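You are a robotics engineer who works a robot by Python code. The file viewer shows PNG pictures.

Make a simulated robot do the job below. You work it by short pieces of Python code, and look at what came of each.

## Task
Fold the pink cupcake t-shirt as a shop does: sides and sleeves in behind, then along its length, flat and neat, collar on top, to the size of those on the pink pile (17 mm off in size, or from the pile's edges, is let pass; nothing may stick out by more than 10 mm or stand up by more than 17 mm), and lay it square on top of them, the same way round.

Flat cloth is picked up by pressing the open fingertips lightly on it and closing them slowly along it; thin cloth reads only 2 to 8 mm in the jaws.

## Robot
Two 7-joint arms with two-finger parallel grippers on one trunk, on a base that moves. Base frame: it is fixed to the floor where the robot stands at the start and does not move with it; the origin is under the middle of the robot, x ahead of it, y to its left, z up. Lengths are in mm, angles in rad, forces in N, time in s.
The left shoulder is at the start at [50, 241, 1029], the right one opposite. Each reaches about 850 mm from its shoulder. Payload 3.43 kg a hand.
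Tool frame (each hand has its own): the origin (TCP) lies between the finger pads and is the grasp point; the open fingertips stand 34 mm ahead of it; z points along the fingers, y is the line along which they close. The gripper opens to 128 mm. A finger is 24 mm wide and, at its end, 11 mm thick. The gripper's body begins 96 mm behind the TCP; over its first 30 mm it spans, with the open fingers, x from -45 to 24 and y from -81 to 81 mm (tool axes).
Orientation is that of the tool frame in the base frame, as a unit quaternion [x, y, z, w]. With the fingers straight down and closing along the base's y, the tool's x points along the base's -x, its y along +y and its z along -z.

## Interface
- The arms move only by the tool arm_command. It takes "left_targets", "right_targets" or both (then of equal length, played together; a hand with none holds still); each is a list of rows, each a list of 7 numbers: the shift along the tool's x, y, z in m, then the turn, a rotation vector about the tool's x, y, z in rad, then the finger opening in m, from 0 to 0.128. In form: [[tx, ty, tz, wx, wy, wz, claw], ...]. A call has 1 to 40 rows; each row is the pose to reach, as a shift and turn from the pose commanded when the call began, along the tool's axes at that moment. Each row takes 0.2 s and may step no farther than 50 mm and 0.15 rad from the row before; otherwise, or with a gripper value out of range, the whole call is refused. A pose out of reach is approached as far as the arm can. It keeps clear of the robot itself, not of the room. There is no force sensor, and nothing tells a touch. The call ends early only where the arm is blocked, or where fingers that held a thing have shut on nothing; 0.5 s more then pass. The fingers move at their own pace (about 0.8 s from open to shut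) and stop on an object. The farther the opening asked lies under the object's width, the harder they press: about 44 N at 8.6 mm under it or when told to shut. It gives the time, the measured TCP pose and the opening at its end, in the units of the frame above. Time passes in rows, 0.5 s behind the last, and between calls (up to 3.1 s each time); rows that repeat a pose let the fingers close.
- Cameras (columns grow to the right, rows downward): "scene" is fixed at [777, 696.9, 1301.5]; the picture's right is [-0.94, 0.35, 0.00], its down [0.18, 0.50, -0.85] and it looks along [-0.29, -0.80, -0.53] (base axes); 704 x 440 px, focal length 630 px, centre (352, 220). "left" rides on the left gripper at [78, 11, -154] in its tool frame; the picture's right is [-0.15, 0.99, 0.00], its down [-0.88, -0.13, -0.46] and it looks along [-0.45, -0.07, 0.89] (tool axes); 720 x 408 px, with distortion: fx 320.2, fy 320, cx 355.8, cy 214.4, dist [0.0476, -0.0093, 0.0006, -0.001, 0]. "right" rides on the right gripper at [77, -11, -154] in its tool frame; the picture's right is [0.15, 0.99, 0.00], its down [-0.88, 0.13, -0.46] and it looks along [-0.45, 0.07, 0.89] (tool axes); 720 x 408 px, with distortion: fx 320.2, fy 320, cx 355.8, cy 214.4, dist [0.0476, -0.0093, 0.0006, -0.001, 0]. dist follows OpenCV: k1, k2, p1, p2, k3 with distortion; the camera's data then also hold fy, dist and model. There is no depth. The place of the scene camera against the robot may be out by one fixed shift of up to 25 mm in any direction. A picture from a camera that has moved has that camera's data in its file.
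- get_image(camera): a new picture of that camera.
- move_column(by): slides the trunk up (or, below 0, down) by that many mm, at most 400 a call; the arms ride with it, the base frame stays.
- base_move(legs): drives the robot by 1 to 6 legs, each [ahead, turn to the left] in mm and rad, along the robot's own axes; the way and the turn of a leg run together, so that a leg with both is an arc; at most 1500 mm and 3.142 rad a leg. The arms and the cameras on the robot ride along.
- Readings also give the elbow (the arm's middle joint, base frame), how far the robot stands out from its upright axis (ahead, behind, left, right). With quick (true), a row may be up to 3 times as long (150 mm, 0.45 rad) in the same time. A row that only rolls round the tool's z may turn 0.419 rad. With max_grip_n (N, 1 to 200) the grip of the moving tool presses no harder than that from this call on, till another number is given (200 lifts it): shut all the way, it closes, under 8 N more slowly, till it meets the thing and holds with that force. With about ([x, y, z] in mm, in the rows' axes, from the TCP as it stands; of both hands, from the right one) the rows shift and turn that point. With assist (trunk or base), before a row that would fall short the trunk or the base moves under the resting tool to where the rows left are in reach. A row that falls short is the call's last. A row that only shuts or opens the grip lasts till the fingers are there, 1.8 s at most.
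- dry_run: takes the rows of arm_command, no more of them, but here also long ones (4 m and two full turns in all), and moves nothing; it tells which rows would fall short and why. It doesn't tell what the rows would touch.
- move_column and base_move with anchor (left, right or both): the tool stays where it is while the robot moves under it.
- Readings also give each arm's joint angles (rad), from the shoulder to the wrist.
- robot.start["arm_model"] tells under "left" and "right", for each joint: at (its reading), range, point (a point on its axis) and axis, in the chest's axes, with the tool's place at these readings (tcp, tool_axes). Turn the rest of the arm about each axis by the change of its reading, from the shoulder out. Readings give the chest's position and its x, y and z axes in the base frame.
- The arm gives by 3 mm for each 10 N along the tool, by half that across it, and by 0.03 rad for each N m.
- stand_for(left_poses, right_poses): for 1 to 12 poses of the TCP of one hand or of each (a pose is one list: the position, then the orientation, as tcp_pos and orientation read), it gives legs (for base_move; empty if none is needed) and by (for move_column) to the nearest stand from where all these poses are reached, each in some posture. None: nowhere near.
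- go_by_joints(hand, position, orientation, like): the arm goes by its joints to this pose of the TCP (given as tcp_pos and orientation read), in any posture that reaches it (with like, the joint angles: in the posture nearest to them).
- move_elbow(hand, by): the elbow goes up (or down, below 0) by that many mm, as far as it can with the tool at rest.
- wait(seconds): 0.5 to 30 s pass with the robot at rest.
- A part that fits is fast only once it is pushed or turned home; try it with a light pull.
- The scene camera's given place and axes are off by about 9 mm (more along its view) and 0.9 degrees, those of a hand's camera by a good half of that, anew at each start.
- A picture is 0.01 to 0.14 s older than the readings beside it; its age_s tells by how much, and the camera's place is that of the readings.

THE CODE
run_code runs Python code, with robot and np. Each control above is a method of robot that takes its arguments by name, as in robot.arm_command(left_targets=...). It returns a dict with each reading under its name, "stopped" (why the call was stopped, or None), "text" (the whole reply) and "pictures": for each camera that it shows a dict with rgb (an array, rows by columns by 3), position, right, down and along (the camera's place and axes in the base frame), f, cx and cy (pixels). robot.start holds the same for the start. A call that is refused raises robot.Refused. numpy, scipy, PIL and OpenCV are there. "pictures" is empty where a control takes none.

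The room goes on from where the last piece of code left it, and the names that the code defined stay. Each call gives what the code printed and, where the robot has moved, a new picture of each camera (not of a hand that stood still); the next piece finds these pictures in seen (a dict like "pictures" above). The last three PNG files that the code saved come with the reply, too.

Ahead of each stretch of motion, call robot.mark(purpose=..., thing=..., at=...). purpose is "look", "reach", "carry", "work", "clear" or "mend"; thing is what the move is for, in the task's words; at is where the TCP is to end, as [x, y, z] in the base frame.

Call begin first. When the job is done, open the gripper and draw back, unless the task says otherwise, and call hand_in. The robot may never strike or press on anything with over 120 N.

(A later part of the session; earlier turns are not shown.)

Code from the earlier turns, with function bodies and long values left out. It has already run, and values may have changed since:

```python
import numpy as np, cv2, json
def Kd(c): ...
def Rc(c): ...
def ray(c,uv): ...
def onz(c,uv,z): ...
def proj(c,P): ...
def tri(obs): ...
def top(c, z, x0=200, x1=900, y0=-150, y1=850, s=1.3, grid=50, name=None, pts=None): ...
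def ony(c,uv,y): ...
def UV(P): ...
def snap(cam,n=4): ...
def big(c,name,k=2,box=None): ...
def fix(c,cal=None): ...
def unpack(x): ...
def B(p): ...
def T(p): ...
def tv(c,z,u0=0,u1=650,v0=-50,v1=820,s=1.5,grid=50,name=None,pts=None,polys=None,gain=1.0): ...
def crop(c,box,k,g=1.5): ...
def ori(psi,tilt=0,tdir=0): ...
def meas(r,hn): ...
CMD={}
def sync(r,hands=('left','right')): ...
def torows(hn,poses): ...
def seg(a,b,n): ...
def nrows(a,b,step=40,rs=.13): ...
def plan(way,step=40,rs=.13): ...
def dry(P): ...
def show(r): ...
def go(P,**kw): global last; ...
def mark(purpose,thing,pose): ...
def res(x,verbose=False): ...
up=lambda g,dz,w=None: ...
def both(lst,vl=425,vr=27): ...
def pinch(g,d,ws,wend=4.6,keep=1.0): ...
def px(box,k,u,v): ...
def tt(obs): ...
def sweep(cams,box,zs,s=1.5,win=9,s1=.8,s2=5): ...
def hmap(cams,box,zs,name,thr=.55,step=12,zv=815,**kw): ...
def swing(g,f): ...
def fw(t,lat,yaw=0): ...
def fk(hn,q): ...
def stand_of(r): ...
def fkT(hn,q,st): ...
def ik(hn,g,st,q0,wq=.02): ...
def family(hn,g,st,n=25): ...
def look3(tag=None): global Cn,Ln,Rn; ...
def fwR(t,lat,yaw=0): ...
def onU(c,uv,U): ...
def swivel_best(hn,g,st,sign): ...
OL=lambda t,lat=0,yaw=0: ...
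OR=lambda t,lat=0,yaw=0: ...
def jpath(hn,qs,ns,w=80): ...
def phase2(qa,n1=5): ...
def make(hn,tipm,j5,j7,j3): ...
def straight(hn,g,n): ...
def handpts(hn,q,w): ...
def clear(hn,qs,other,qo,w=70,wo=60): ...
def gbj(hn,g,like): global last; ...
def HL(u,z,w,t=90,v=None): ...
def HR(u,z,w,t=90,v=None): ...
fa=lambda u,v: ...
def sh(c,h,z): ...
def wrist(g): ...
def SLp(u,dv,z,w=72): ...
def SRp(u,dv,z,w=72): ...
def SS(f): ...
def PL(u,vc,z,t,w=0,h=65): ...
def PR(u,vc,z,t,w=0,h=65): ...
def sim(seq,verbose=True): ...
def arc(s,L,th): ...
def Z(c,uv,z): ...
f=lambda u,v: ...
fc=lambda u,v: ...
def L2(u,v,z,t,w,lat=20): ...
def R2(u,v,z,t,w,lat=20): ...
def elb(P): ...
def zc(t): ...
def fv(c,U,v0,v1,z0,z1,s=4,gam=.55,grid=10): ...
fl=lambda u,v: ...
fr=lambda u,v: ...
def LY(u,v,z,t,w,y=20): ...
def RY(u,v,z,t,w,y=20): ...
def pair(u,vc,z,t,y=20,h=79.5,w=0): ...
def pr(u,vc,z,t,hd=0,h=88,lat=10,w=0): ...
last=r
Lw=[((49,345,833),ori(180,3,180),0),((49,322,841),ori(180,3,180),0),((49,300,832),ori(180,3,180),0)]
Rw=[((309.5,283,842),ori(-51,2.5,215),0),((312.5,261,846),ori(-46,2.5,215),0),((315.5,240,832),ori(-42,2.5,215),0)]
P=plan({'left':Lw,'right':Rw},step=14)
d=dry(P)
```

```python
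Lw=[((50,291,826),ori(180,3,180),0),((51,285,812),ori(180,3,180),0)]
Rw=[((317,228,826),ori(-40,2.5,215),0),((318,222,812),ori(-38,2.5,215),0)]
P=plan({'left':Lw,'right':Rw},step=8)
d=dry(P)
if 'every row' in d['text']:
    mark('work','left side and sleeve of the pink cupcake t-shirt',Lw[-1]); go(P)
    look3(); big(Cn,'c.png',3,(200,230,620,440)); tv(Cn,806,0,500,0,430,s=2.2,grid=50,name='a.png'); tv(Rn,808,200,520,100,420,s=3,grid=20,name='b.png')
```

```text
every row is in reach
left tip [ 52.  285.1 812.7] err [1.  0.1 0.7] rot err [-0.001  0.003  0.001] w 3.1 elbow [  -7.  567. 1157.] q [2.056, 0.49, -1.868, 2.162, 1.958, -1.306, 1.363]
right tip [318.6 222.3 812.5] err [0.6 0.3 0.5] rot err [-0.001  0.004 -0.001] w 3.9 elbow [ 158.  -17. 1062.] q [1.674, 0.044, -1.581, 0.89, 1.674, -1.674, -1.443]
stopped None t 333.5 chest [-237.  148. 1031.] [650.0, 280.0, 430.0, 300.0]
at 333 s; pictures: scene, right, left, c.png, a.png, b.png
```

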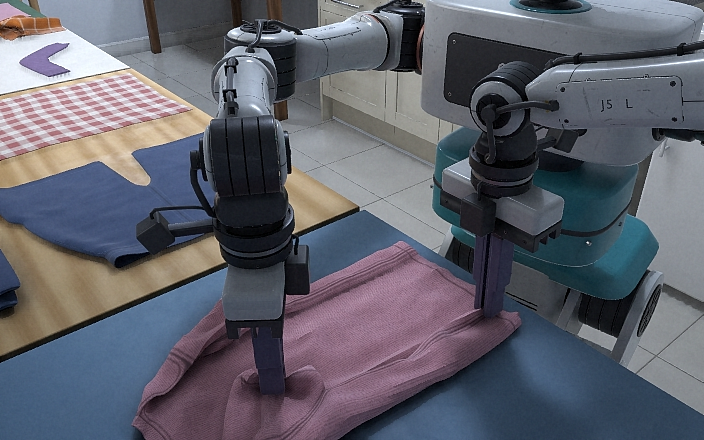

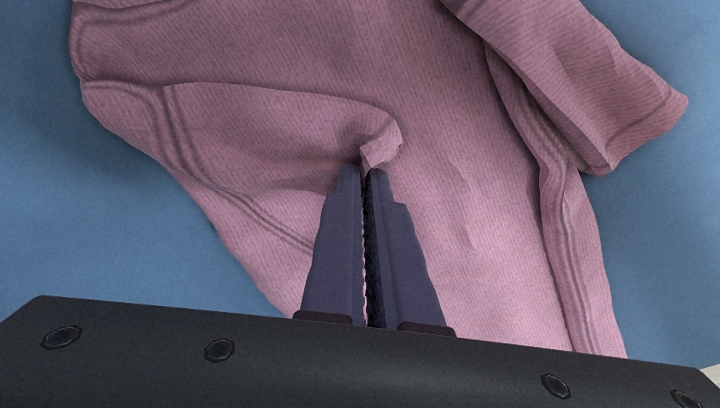

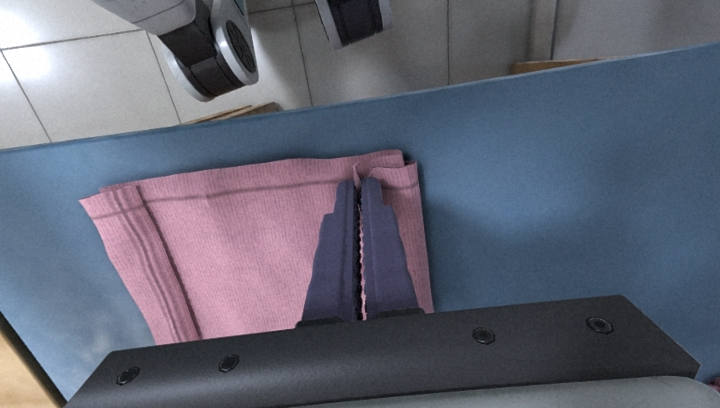

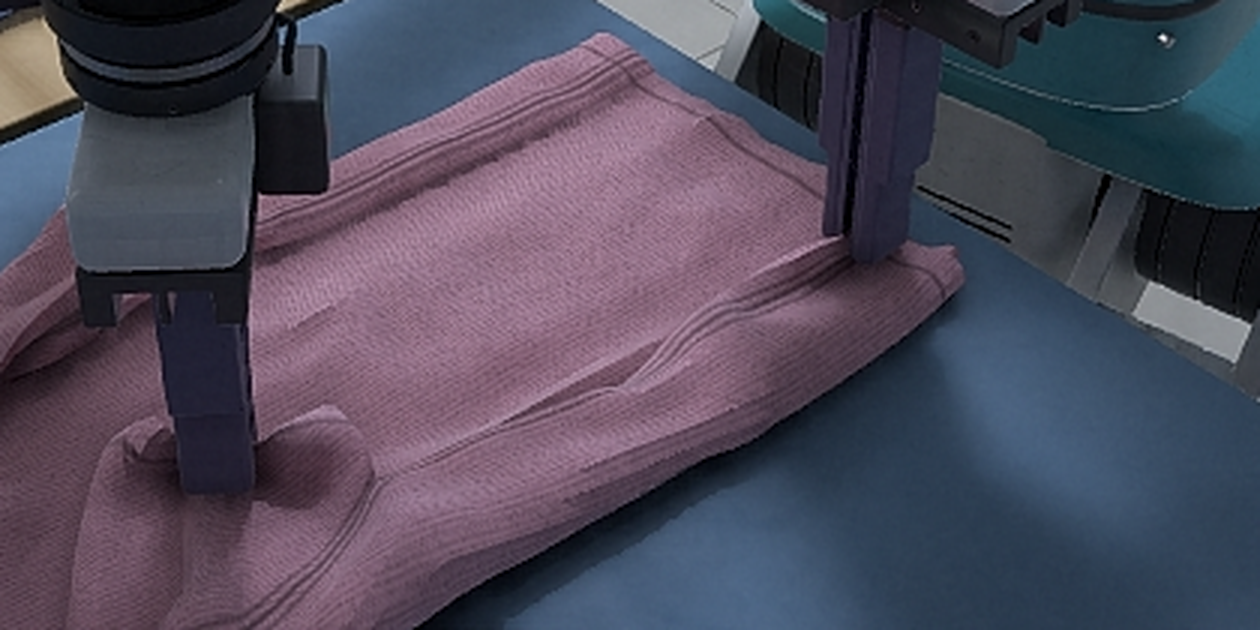

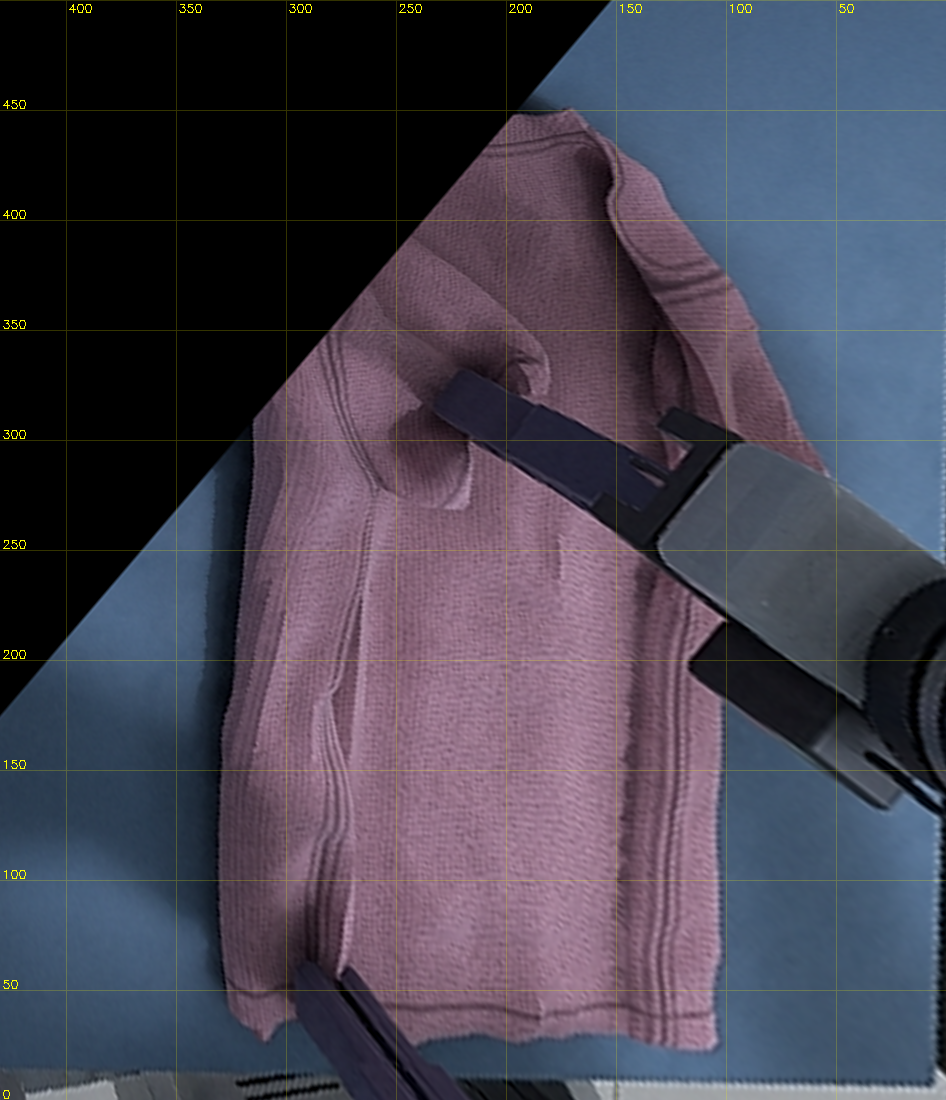

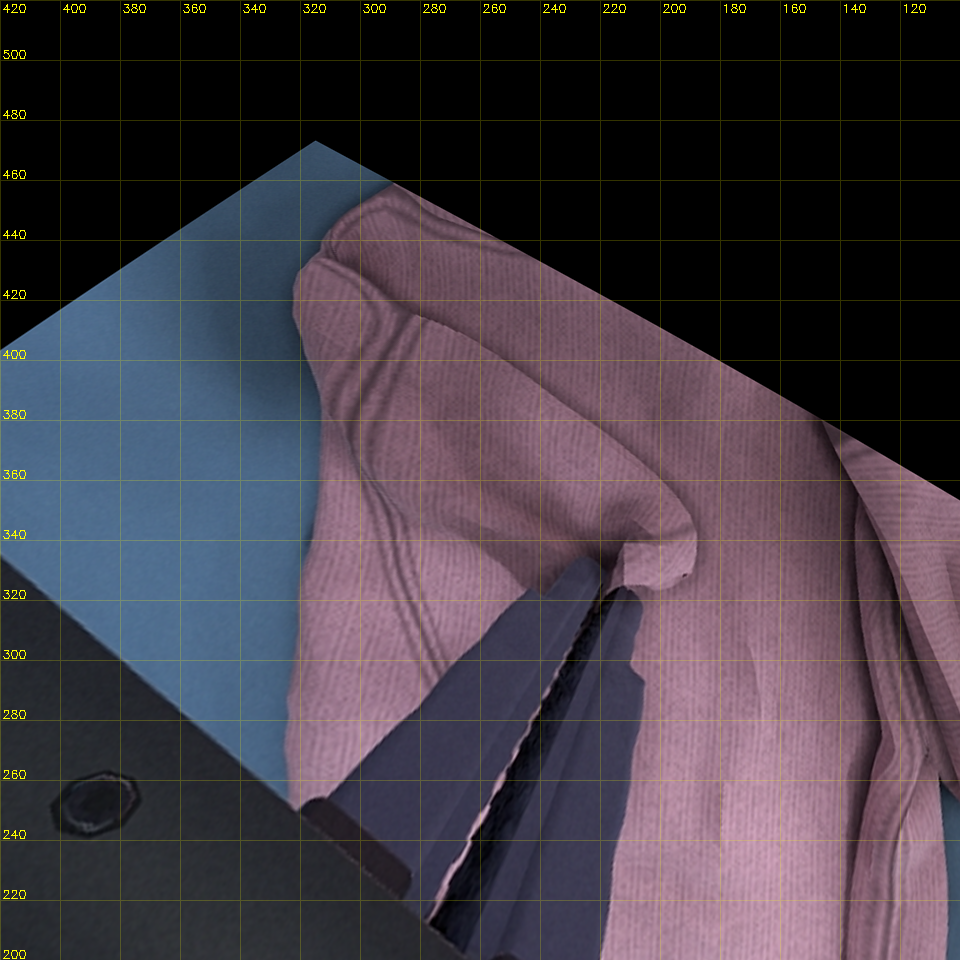

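```python
tv(Ln,806,-20,200,80,380,s=3.5,grid=20,name='a.png'); big(Ln,'b.png',5,(280,120,480,260))
```

```text
at 333 s; pictures: a.png, b.png
```

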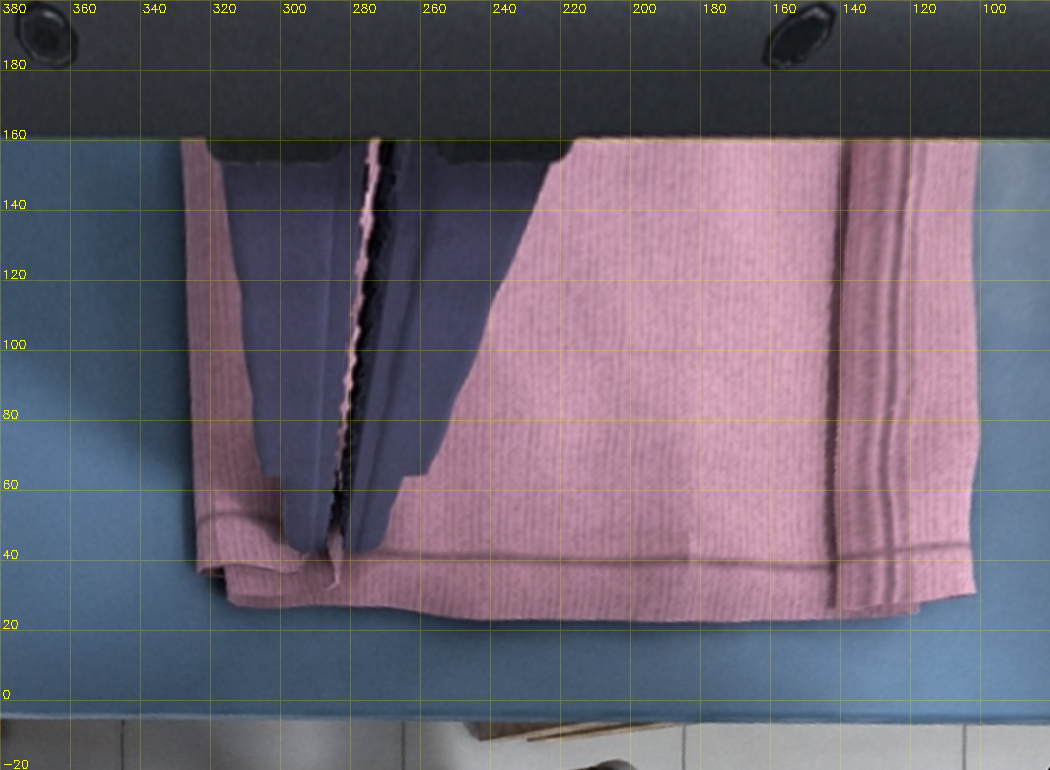

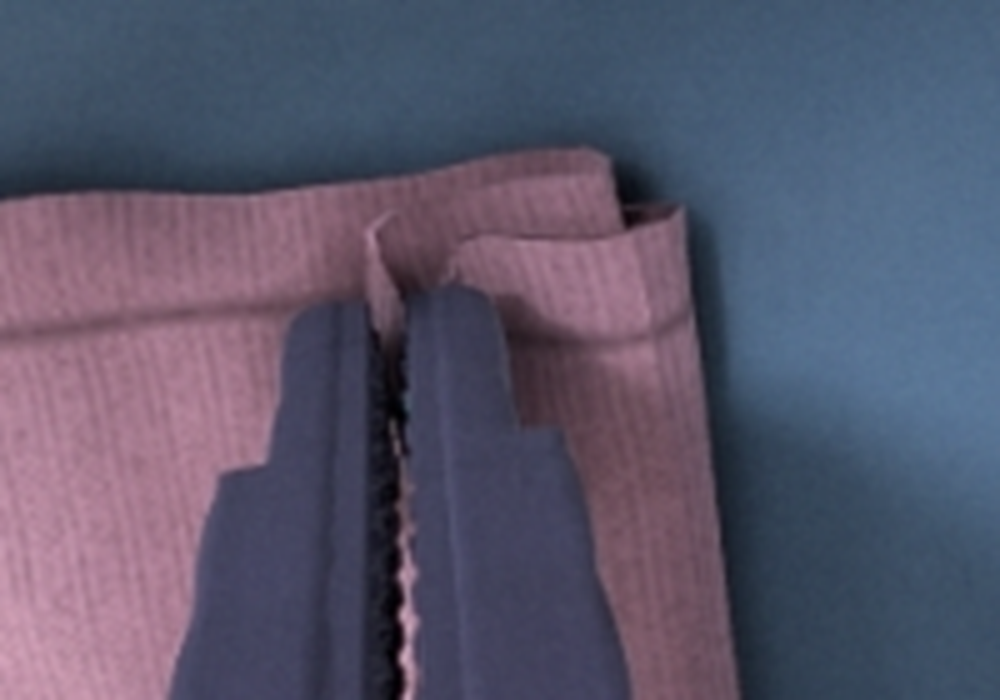

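```python
oL=ori(180,3,180); oR=ori(-38,2.5,215)
dR=np.array([np.cos(np.radians(-128)),np.sin(np.radians(-128)),0])
gR=np.array([318,222,812.])
L=[((50.5,281,811.5),oL,0),((50,277,810),oL,0),((50,277,810),oL,12),((50,272,810),oL,22),((50,267,810),oL,30),((50,260,810.5),oL,32),((50,252,811),oL,32),((50,246,814),oL,32),((52,244,830),oL,32),((58,240,860),oL,32),((66,232,890),oL,32)]
R=[(gR,oR,0),(gR+[0,0,-1],oR,0),(gR+[0,0,-1],oR,12),(gR+dR*4+[0,0,-1],oR,22),(gR+dR*9+[0,0,-1],oR,30),(gR+dR*15,oR,32),(gR+dR*22,oR,32),(gR+dR*28+[0,0,3],oR,32),(gR+dR*30+[0,0,20],oR,32),(gR+dR*32+[0,0,50],oR,32),(gR+dR*36+[0,0,80],oR,32)]
P={'left':L,'right':R}
d=dry(P)
if 'every row' in d['text']:
    mark('clear','left side and sleeve of the pink cupcake t-shirt',L[-1]); go(P)
    look3(); big(Cn,'c.png',3,(100,200,560,440)); tv(Cn,806,0,500,0,430,s=2.2,grid=50,name='a.png'); tv(Rn,808,150,520,20,380,s=2.8,grid=20,name='b.png')
print([ (j['range']) for j in robot.start['arm_model']['left']['joints']] if 'joints' in robot.start['arm_model']['left'] else robot.start['arm_model']['left'].keys())
```

```text
every row is in reach
left tip [ 66.4 231.6 890.8] err [ 0.4 -0.4  0.8] rot err [-0.     0.005 -0.002] w 33.0 elbow [   2.  520. 1191.] q [2.145, 0.326, -1.71, 1.946, 2.154, -1.447, 1.351]
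right tip [296.4 192.9 892.5] err [ 0.6 -0.7  0.5] rot err [-0.002  0.002 -0.   ] w 33.0 elbow [ 157.  -54. 1103.] q [1.803, 0.159, -1.518, 1.059, 1.752, -1.799, -1.367]
stopped None t 336.7 chest [-237.  148. 1030.] [620.0, 280.0, 380.0, 330.0]
dict_keys(['at', 'range', 'point', 'axis', 'slides', 'tcp', 'tool_axes'])
at 337 s; pictures: scene, right, left, c.png, a.png, b.png
```

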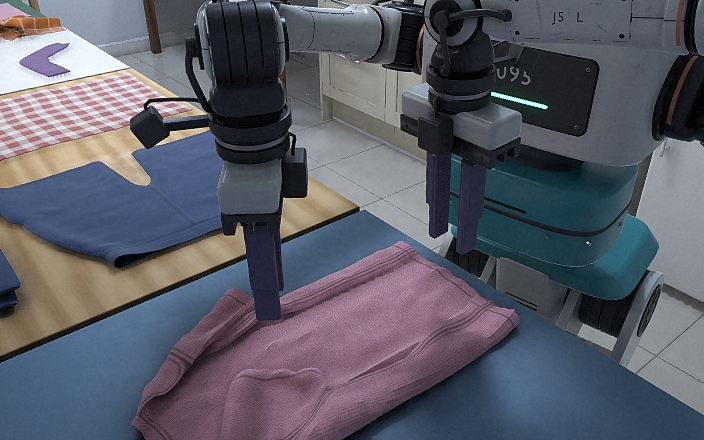

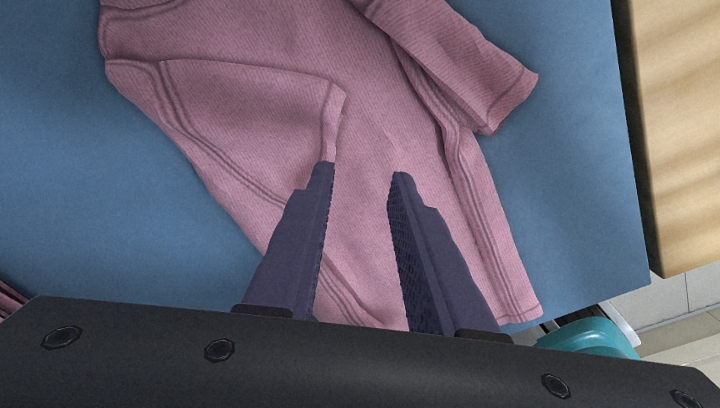

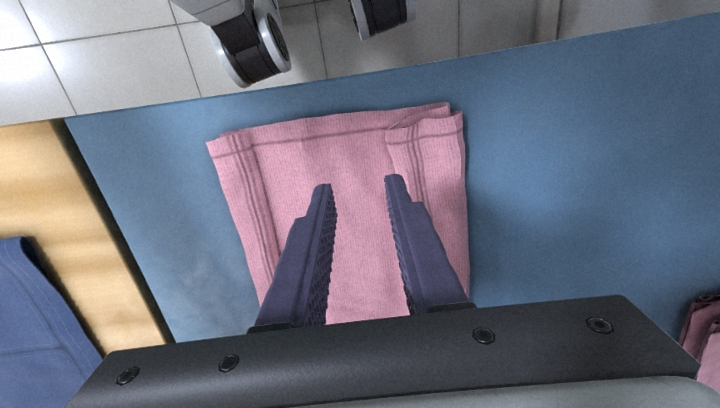

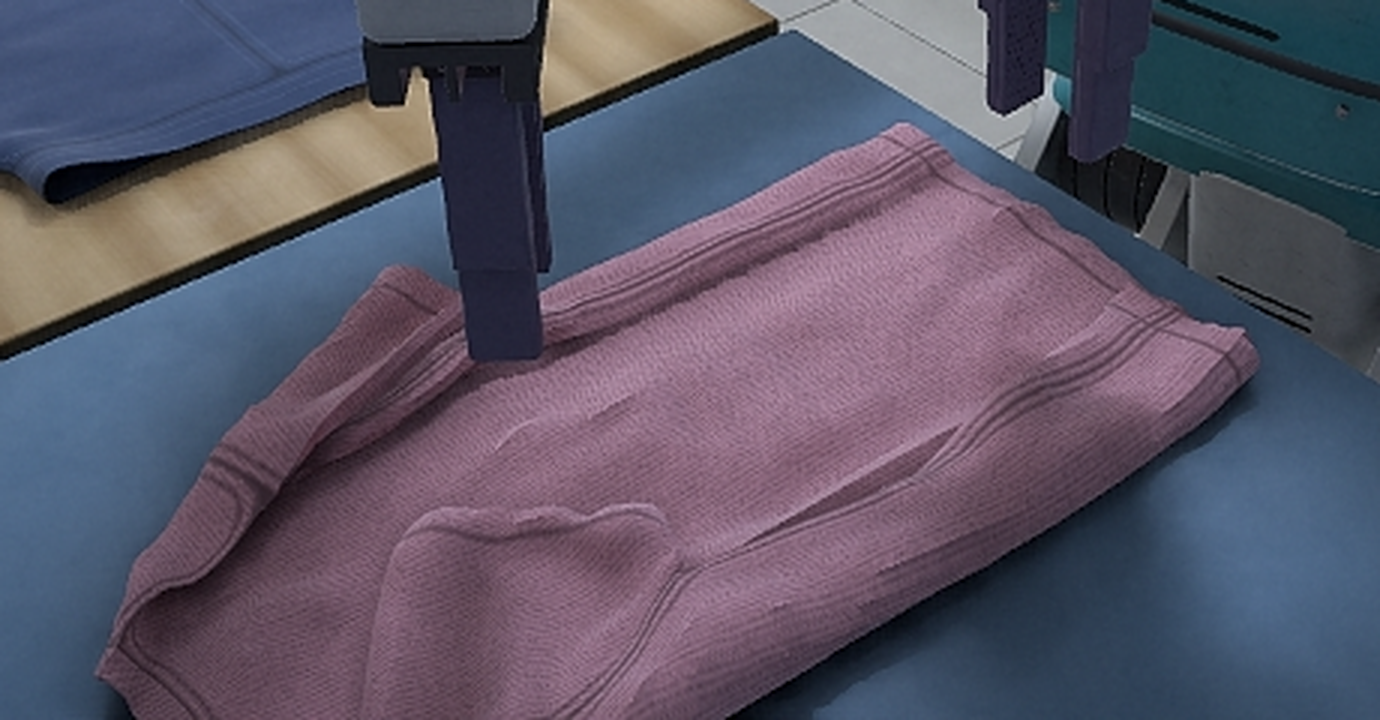

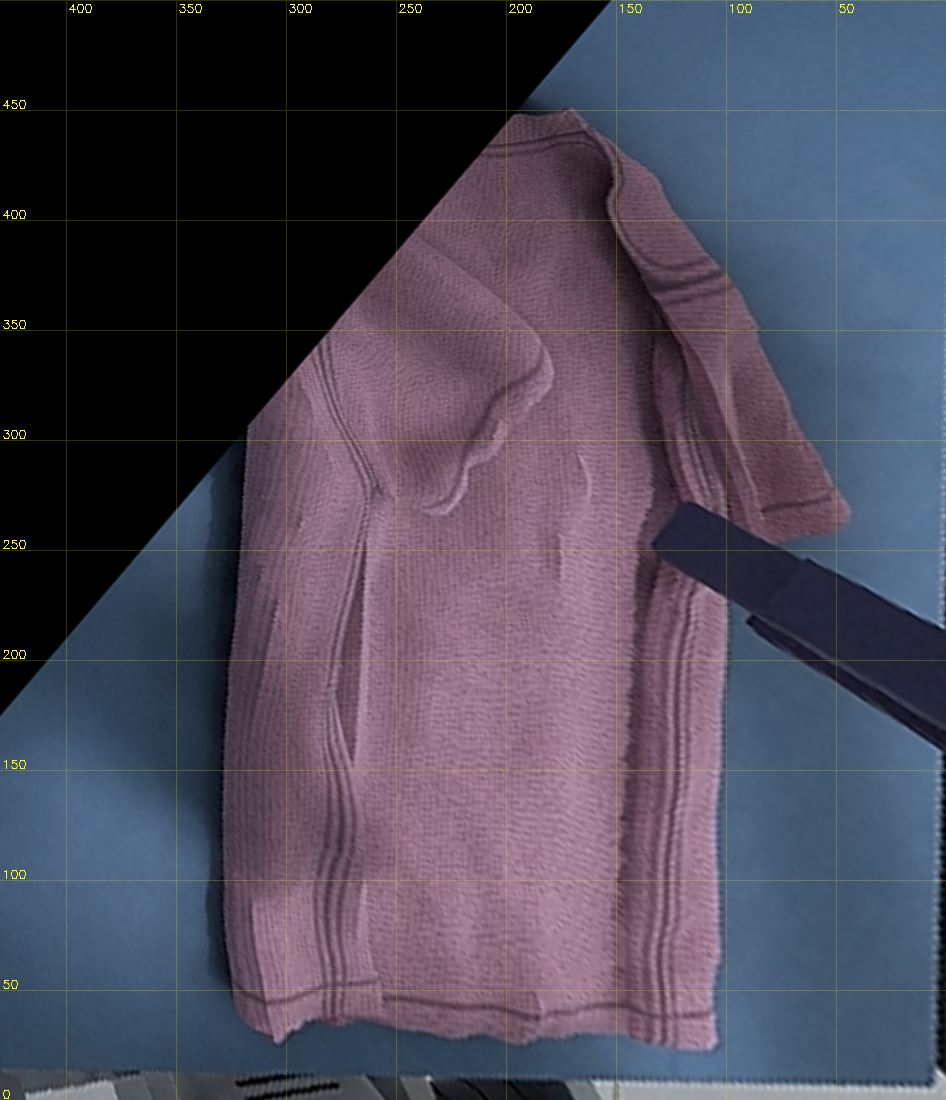

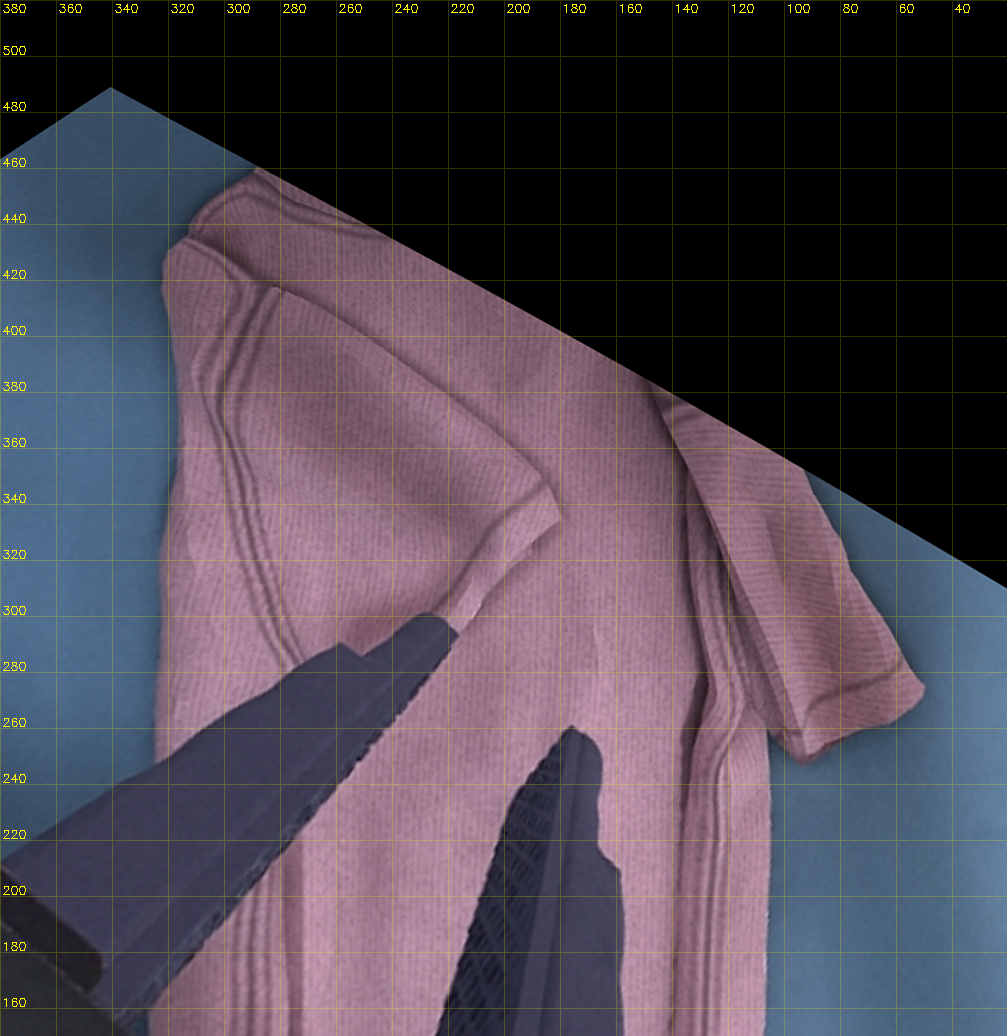

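```python
tv(Ln,806,-20,260,60,380,s=3.2,grid=20,name='a.png'); big(Rn,'b.png',5,(340,0,560,170)); big(Cn,'c.png',7,(120,275,290,440))
print(np.round(robot.start['arm_model']['left']['range'],2).tolist(),np.round(robot.start['arm_model']['right']['range'],2).tolist())
```

```text
[[-1.15, 2.97], [-0.4, 2.57], [-2.57, 2.57], [0.03, 2.51], [-2.86, 2.86], [-2.01, 2.01], [-3.0, 3.0]] [[-1.15, 2.97], [-0.4, 2.57], [-2.57, 2.57], [0.03, 2.51], [-2.86, 2.86], [-2.01, 2.01], [-3.0, 3.0]]
at 337 s; pictures: a.png, b.png, c.png
```

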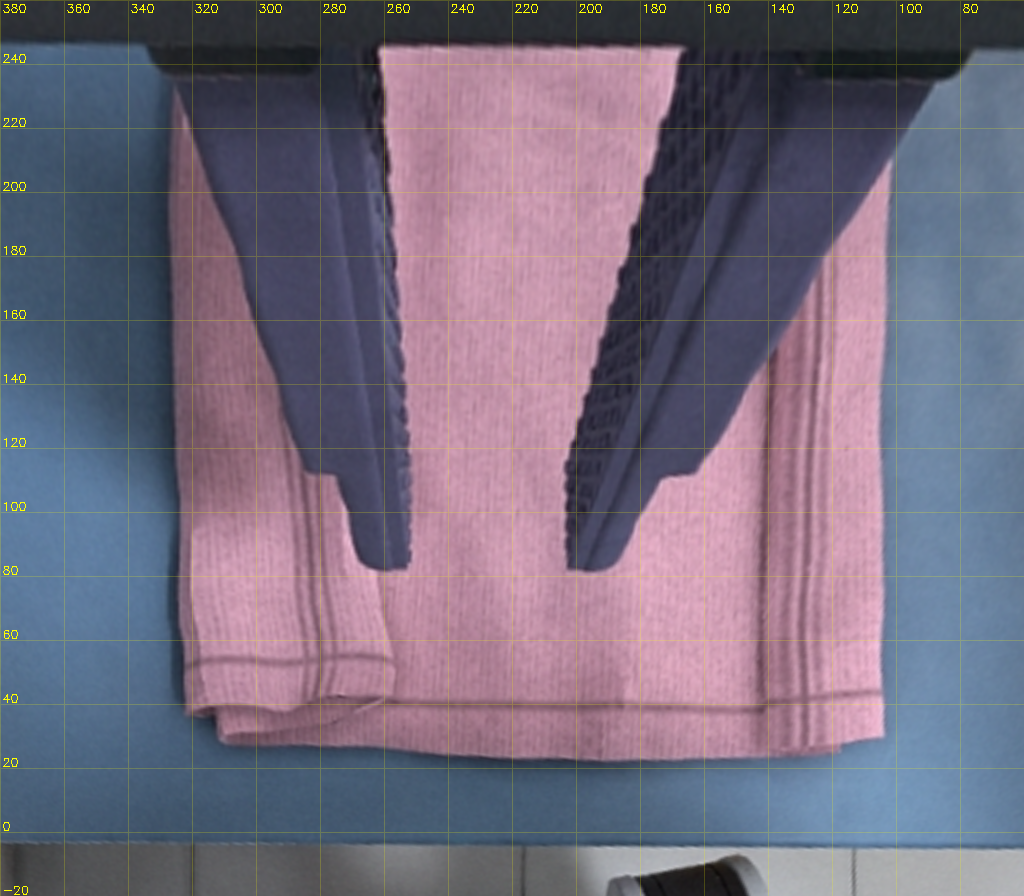

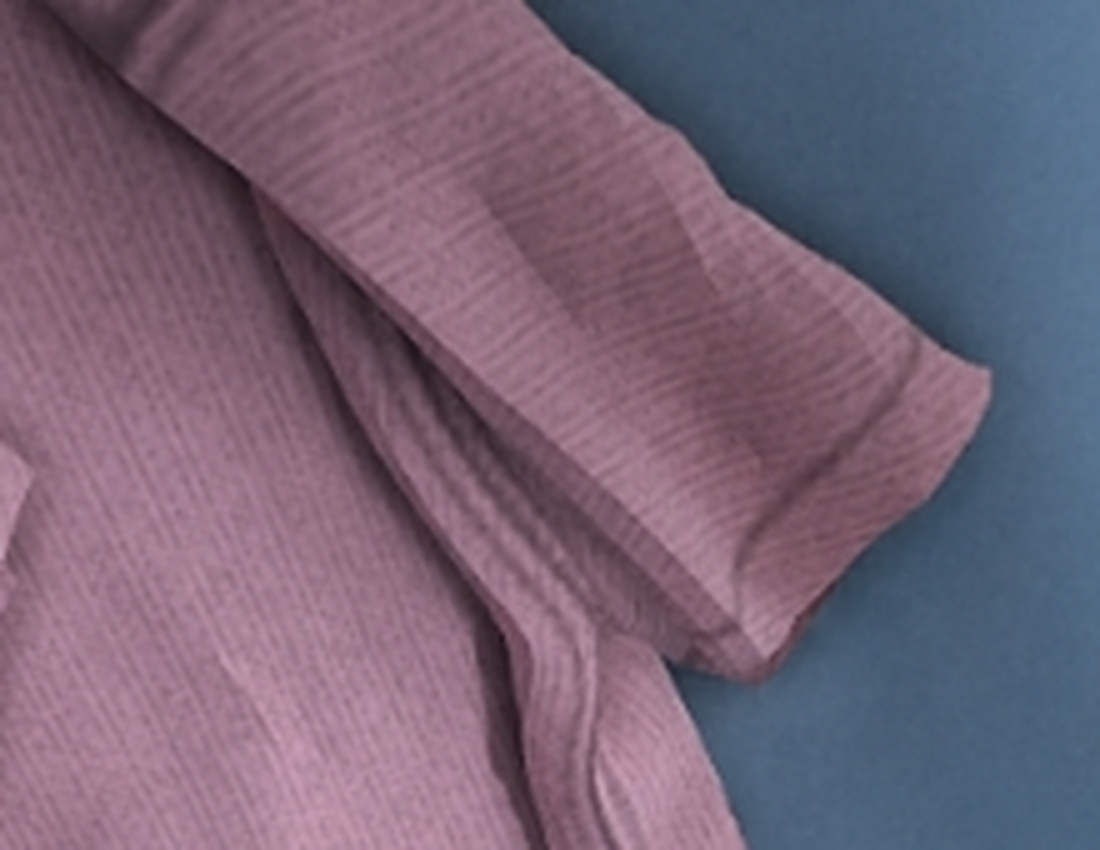

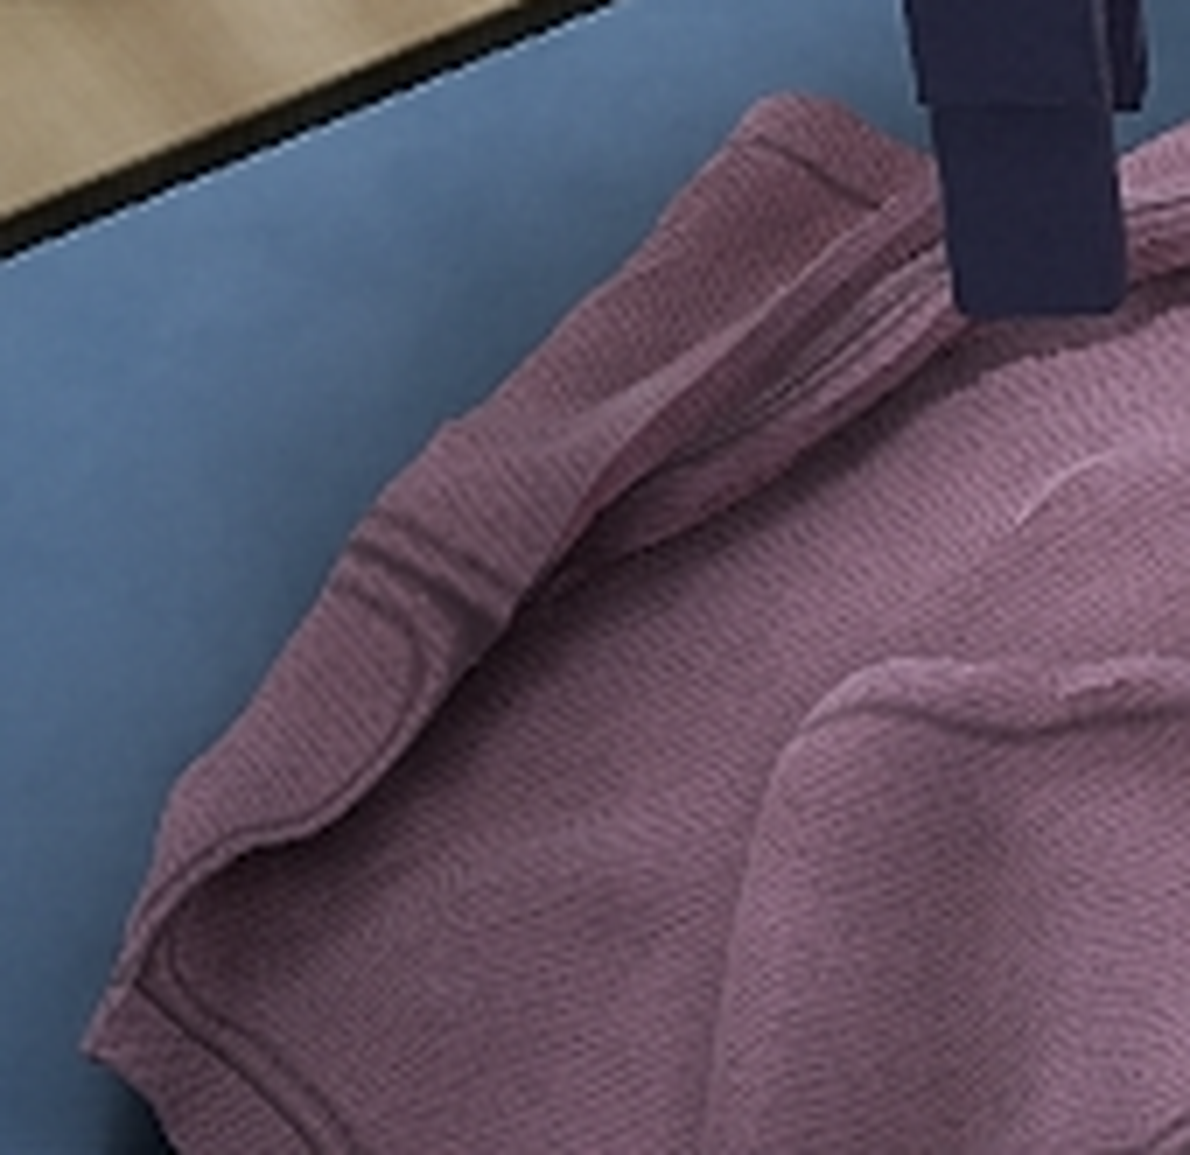

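```python
R0,L0,C0=Rn,Ln,Cn
Lw=[((56,170,875),ori(180,2,-120),28),((48,131,836),ori(180,3,-90),24)]
Rw=[((286,135,885),ori(-5,1,215),30),((277,92,850),ori(21,0,0),26)]
P=plan({'left':Lw,'right':Rw},step=30,rs=.14)
d=dry(P)
if 'every row' in d['text']:
    mark('reach','right side and sleeve of the pink cupcake t-shirt',Rw[-1]); go(P)
    look3(); hmap([Rn,R0],(220,380,30,190),np.arange(798,835,.5),'a.png',zv=810,step=8); tv(Rn,808,200,460,20,260,s=4,grid=20,name='b.png'); tv(Ln,806,-10,140,60,260,s=5,grid=20,name='c.png')
```

```text
every row is in reach
left tip [ 48.6 131.1 836.7] err [0.6 0.1 0.7] rot err [-0.002  0.001 -0.001] w 24.0 elbow [  34.  436. 1186.] q [2.101, 0.037, -1.742, 1.92, 2.04, -1.218, 1.581]
right tip [277.8  92.  850.3] err [ 0.8 -0.   0.3] rot err [-0.002  0.002  0.002] w 25.8 elbow [ 150. -174. 1068.] q [1.696, 0.555, -1.471, 1.546, 1.676, -1.742, -2.32]
stopped None t 339.0 chest [-237.  148. 1032.] [600.0, 280.0, 300.0, 450.0]
at 339 s; pictures: scene, right, left, a.png, b.png, c.png
```

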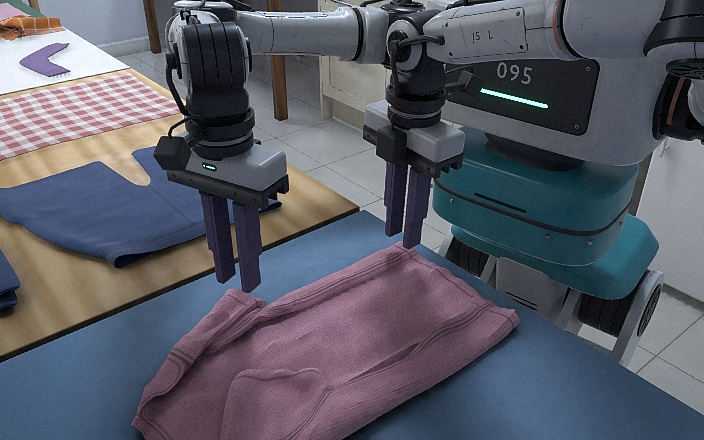

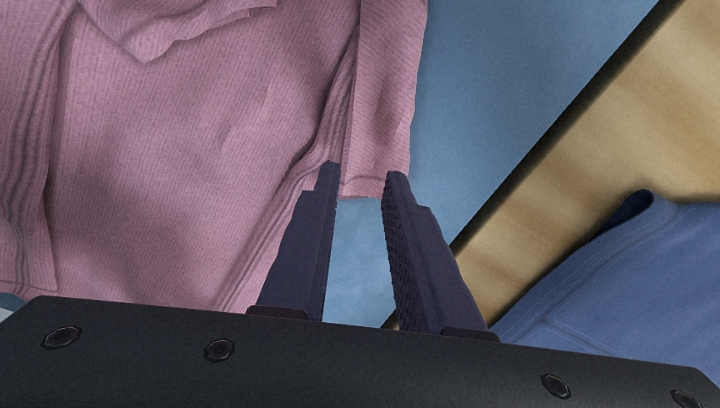

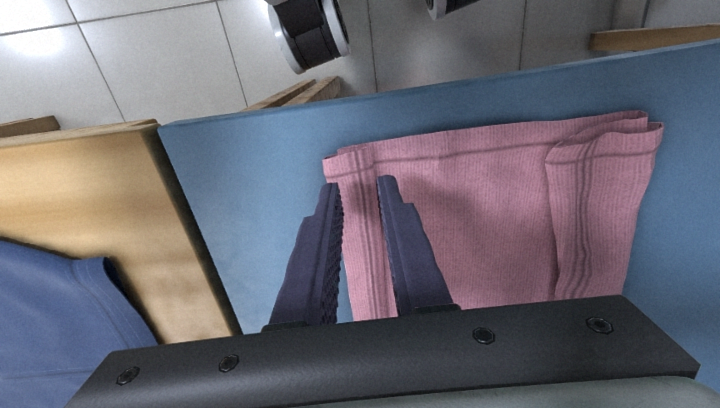

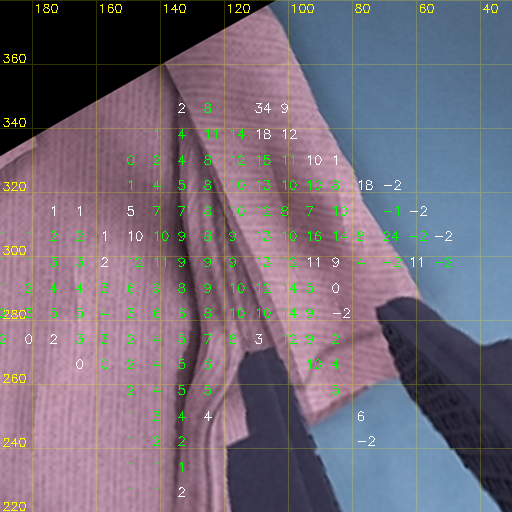

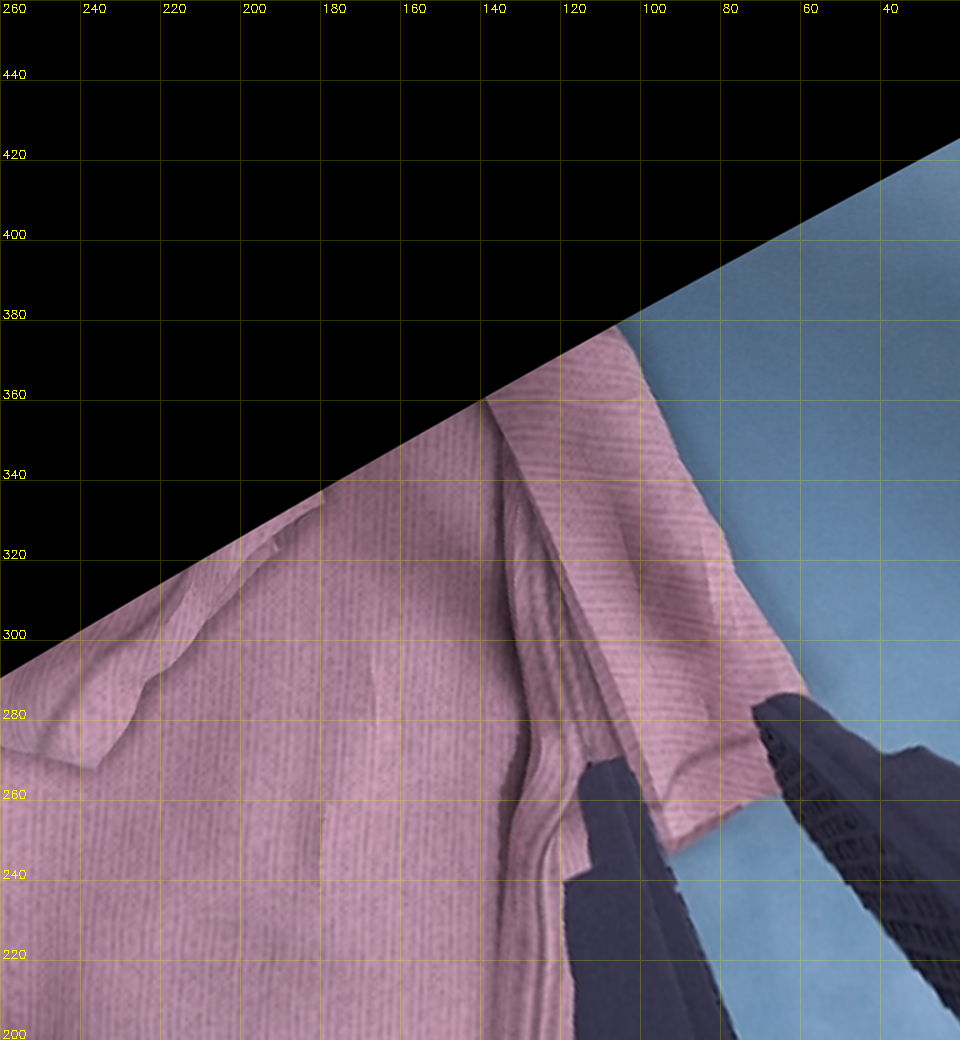

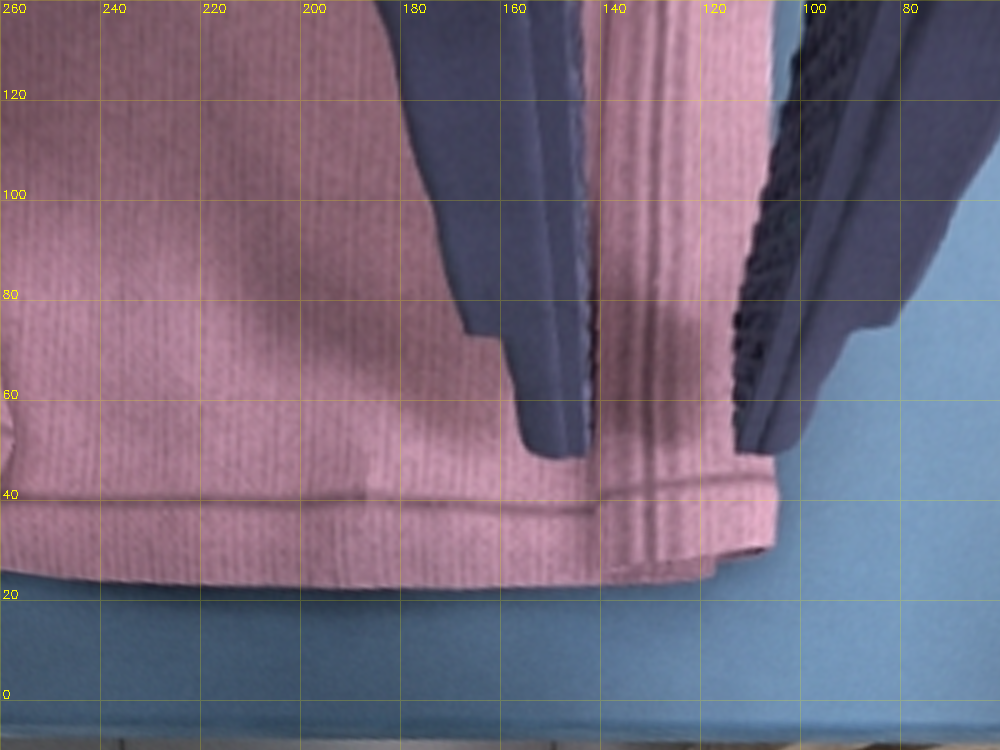

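```python
gL=(np.array([47.5,132.6,803.4]),ori(180,4,-90),22)
gR=(np.array([275.8,94.6,806.3]),ori(22,2.5,112),24)
nR=np.array([np.cos(np.radians(112)),np.sin(np.radians(112)),0])
P=plan({'left':[up(gL,8),gL,gL],'right':[up(gR,10),gR,gR]},step=[18,5,5])
ws=[19,16,13,10,0,0,0]
pl=pinch(gL,(0,1,0),ws,wend=3.4); prr=pinch(gR,nR,[20,16,13,10,0,0,0],wend=3.6)
pl=[up(g,dz) for g,dz in zip(pl,[.1,.3,.6,.9,1.1,1.1,1.1])]; prr=[up(g,dz) for g,dz in zip(prr,[.2,.5,.9,1.2,1.5,1.5,1.5])]
P['left']+=pl+[up(pl[-1],5),up(pl[-1],12)]; P['right']+=prr+[up(prr[-1],7),up(prr[-1],16)]
d=dry(P)
if 'every row' in d['text']:
    mark('reach','right side and sleeve of the pink cupcake t-shirt',gR); go(P)
    look3(); big(Rn,'a.png',4,(230,40,530,260)); big(Ln,'b.png',4,(230,90,530,290)); big(Cn,'c.png',4,(120,210,460,440))
```

```text
every row is in reach
left tip [ 48.  142.4 816.8] err [0.5 0.5 0.3] rot err [ 0.002 -0.003 -0.   ] w 2.2 elbow [  37.  447. 1176.] q [2.068, 0.073, -1.778, 1.979, 1.979, -1.173, 1.599]
right tip [272.5 103.9 824. ] err [ 0.5 -0.2  0.2] rot err [-0.001 -0.001 -0.002] w 3.1 elbow [ 150. -177. 1055.] q [1.651, 0.565, -1.487, 1.574, 1.667, -1.665, -2.32]
stopped None t 342.2 chest [-237.  148. 1031.] [590.0, 280.0, 310.0, 450.0]
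at 342 s; pictures: scene, right, left, a.png, b.png, c.png
```

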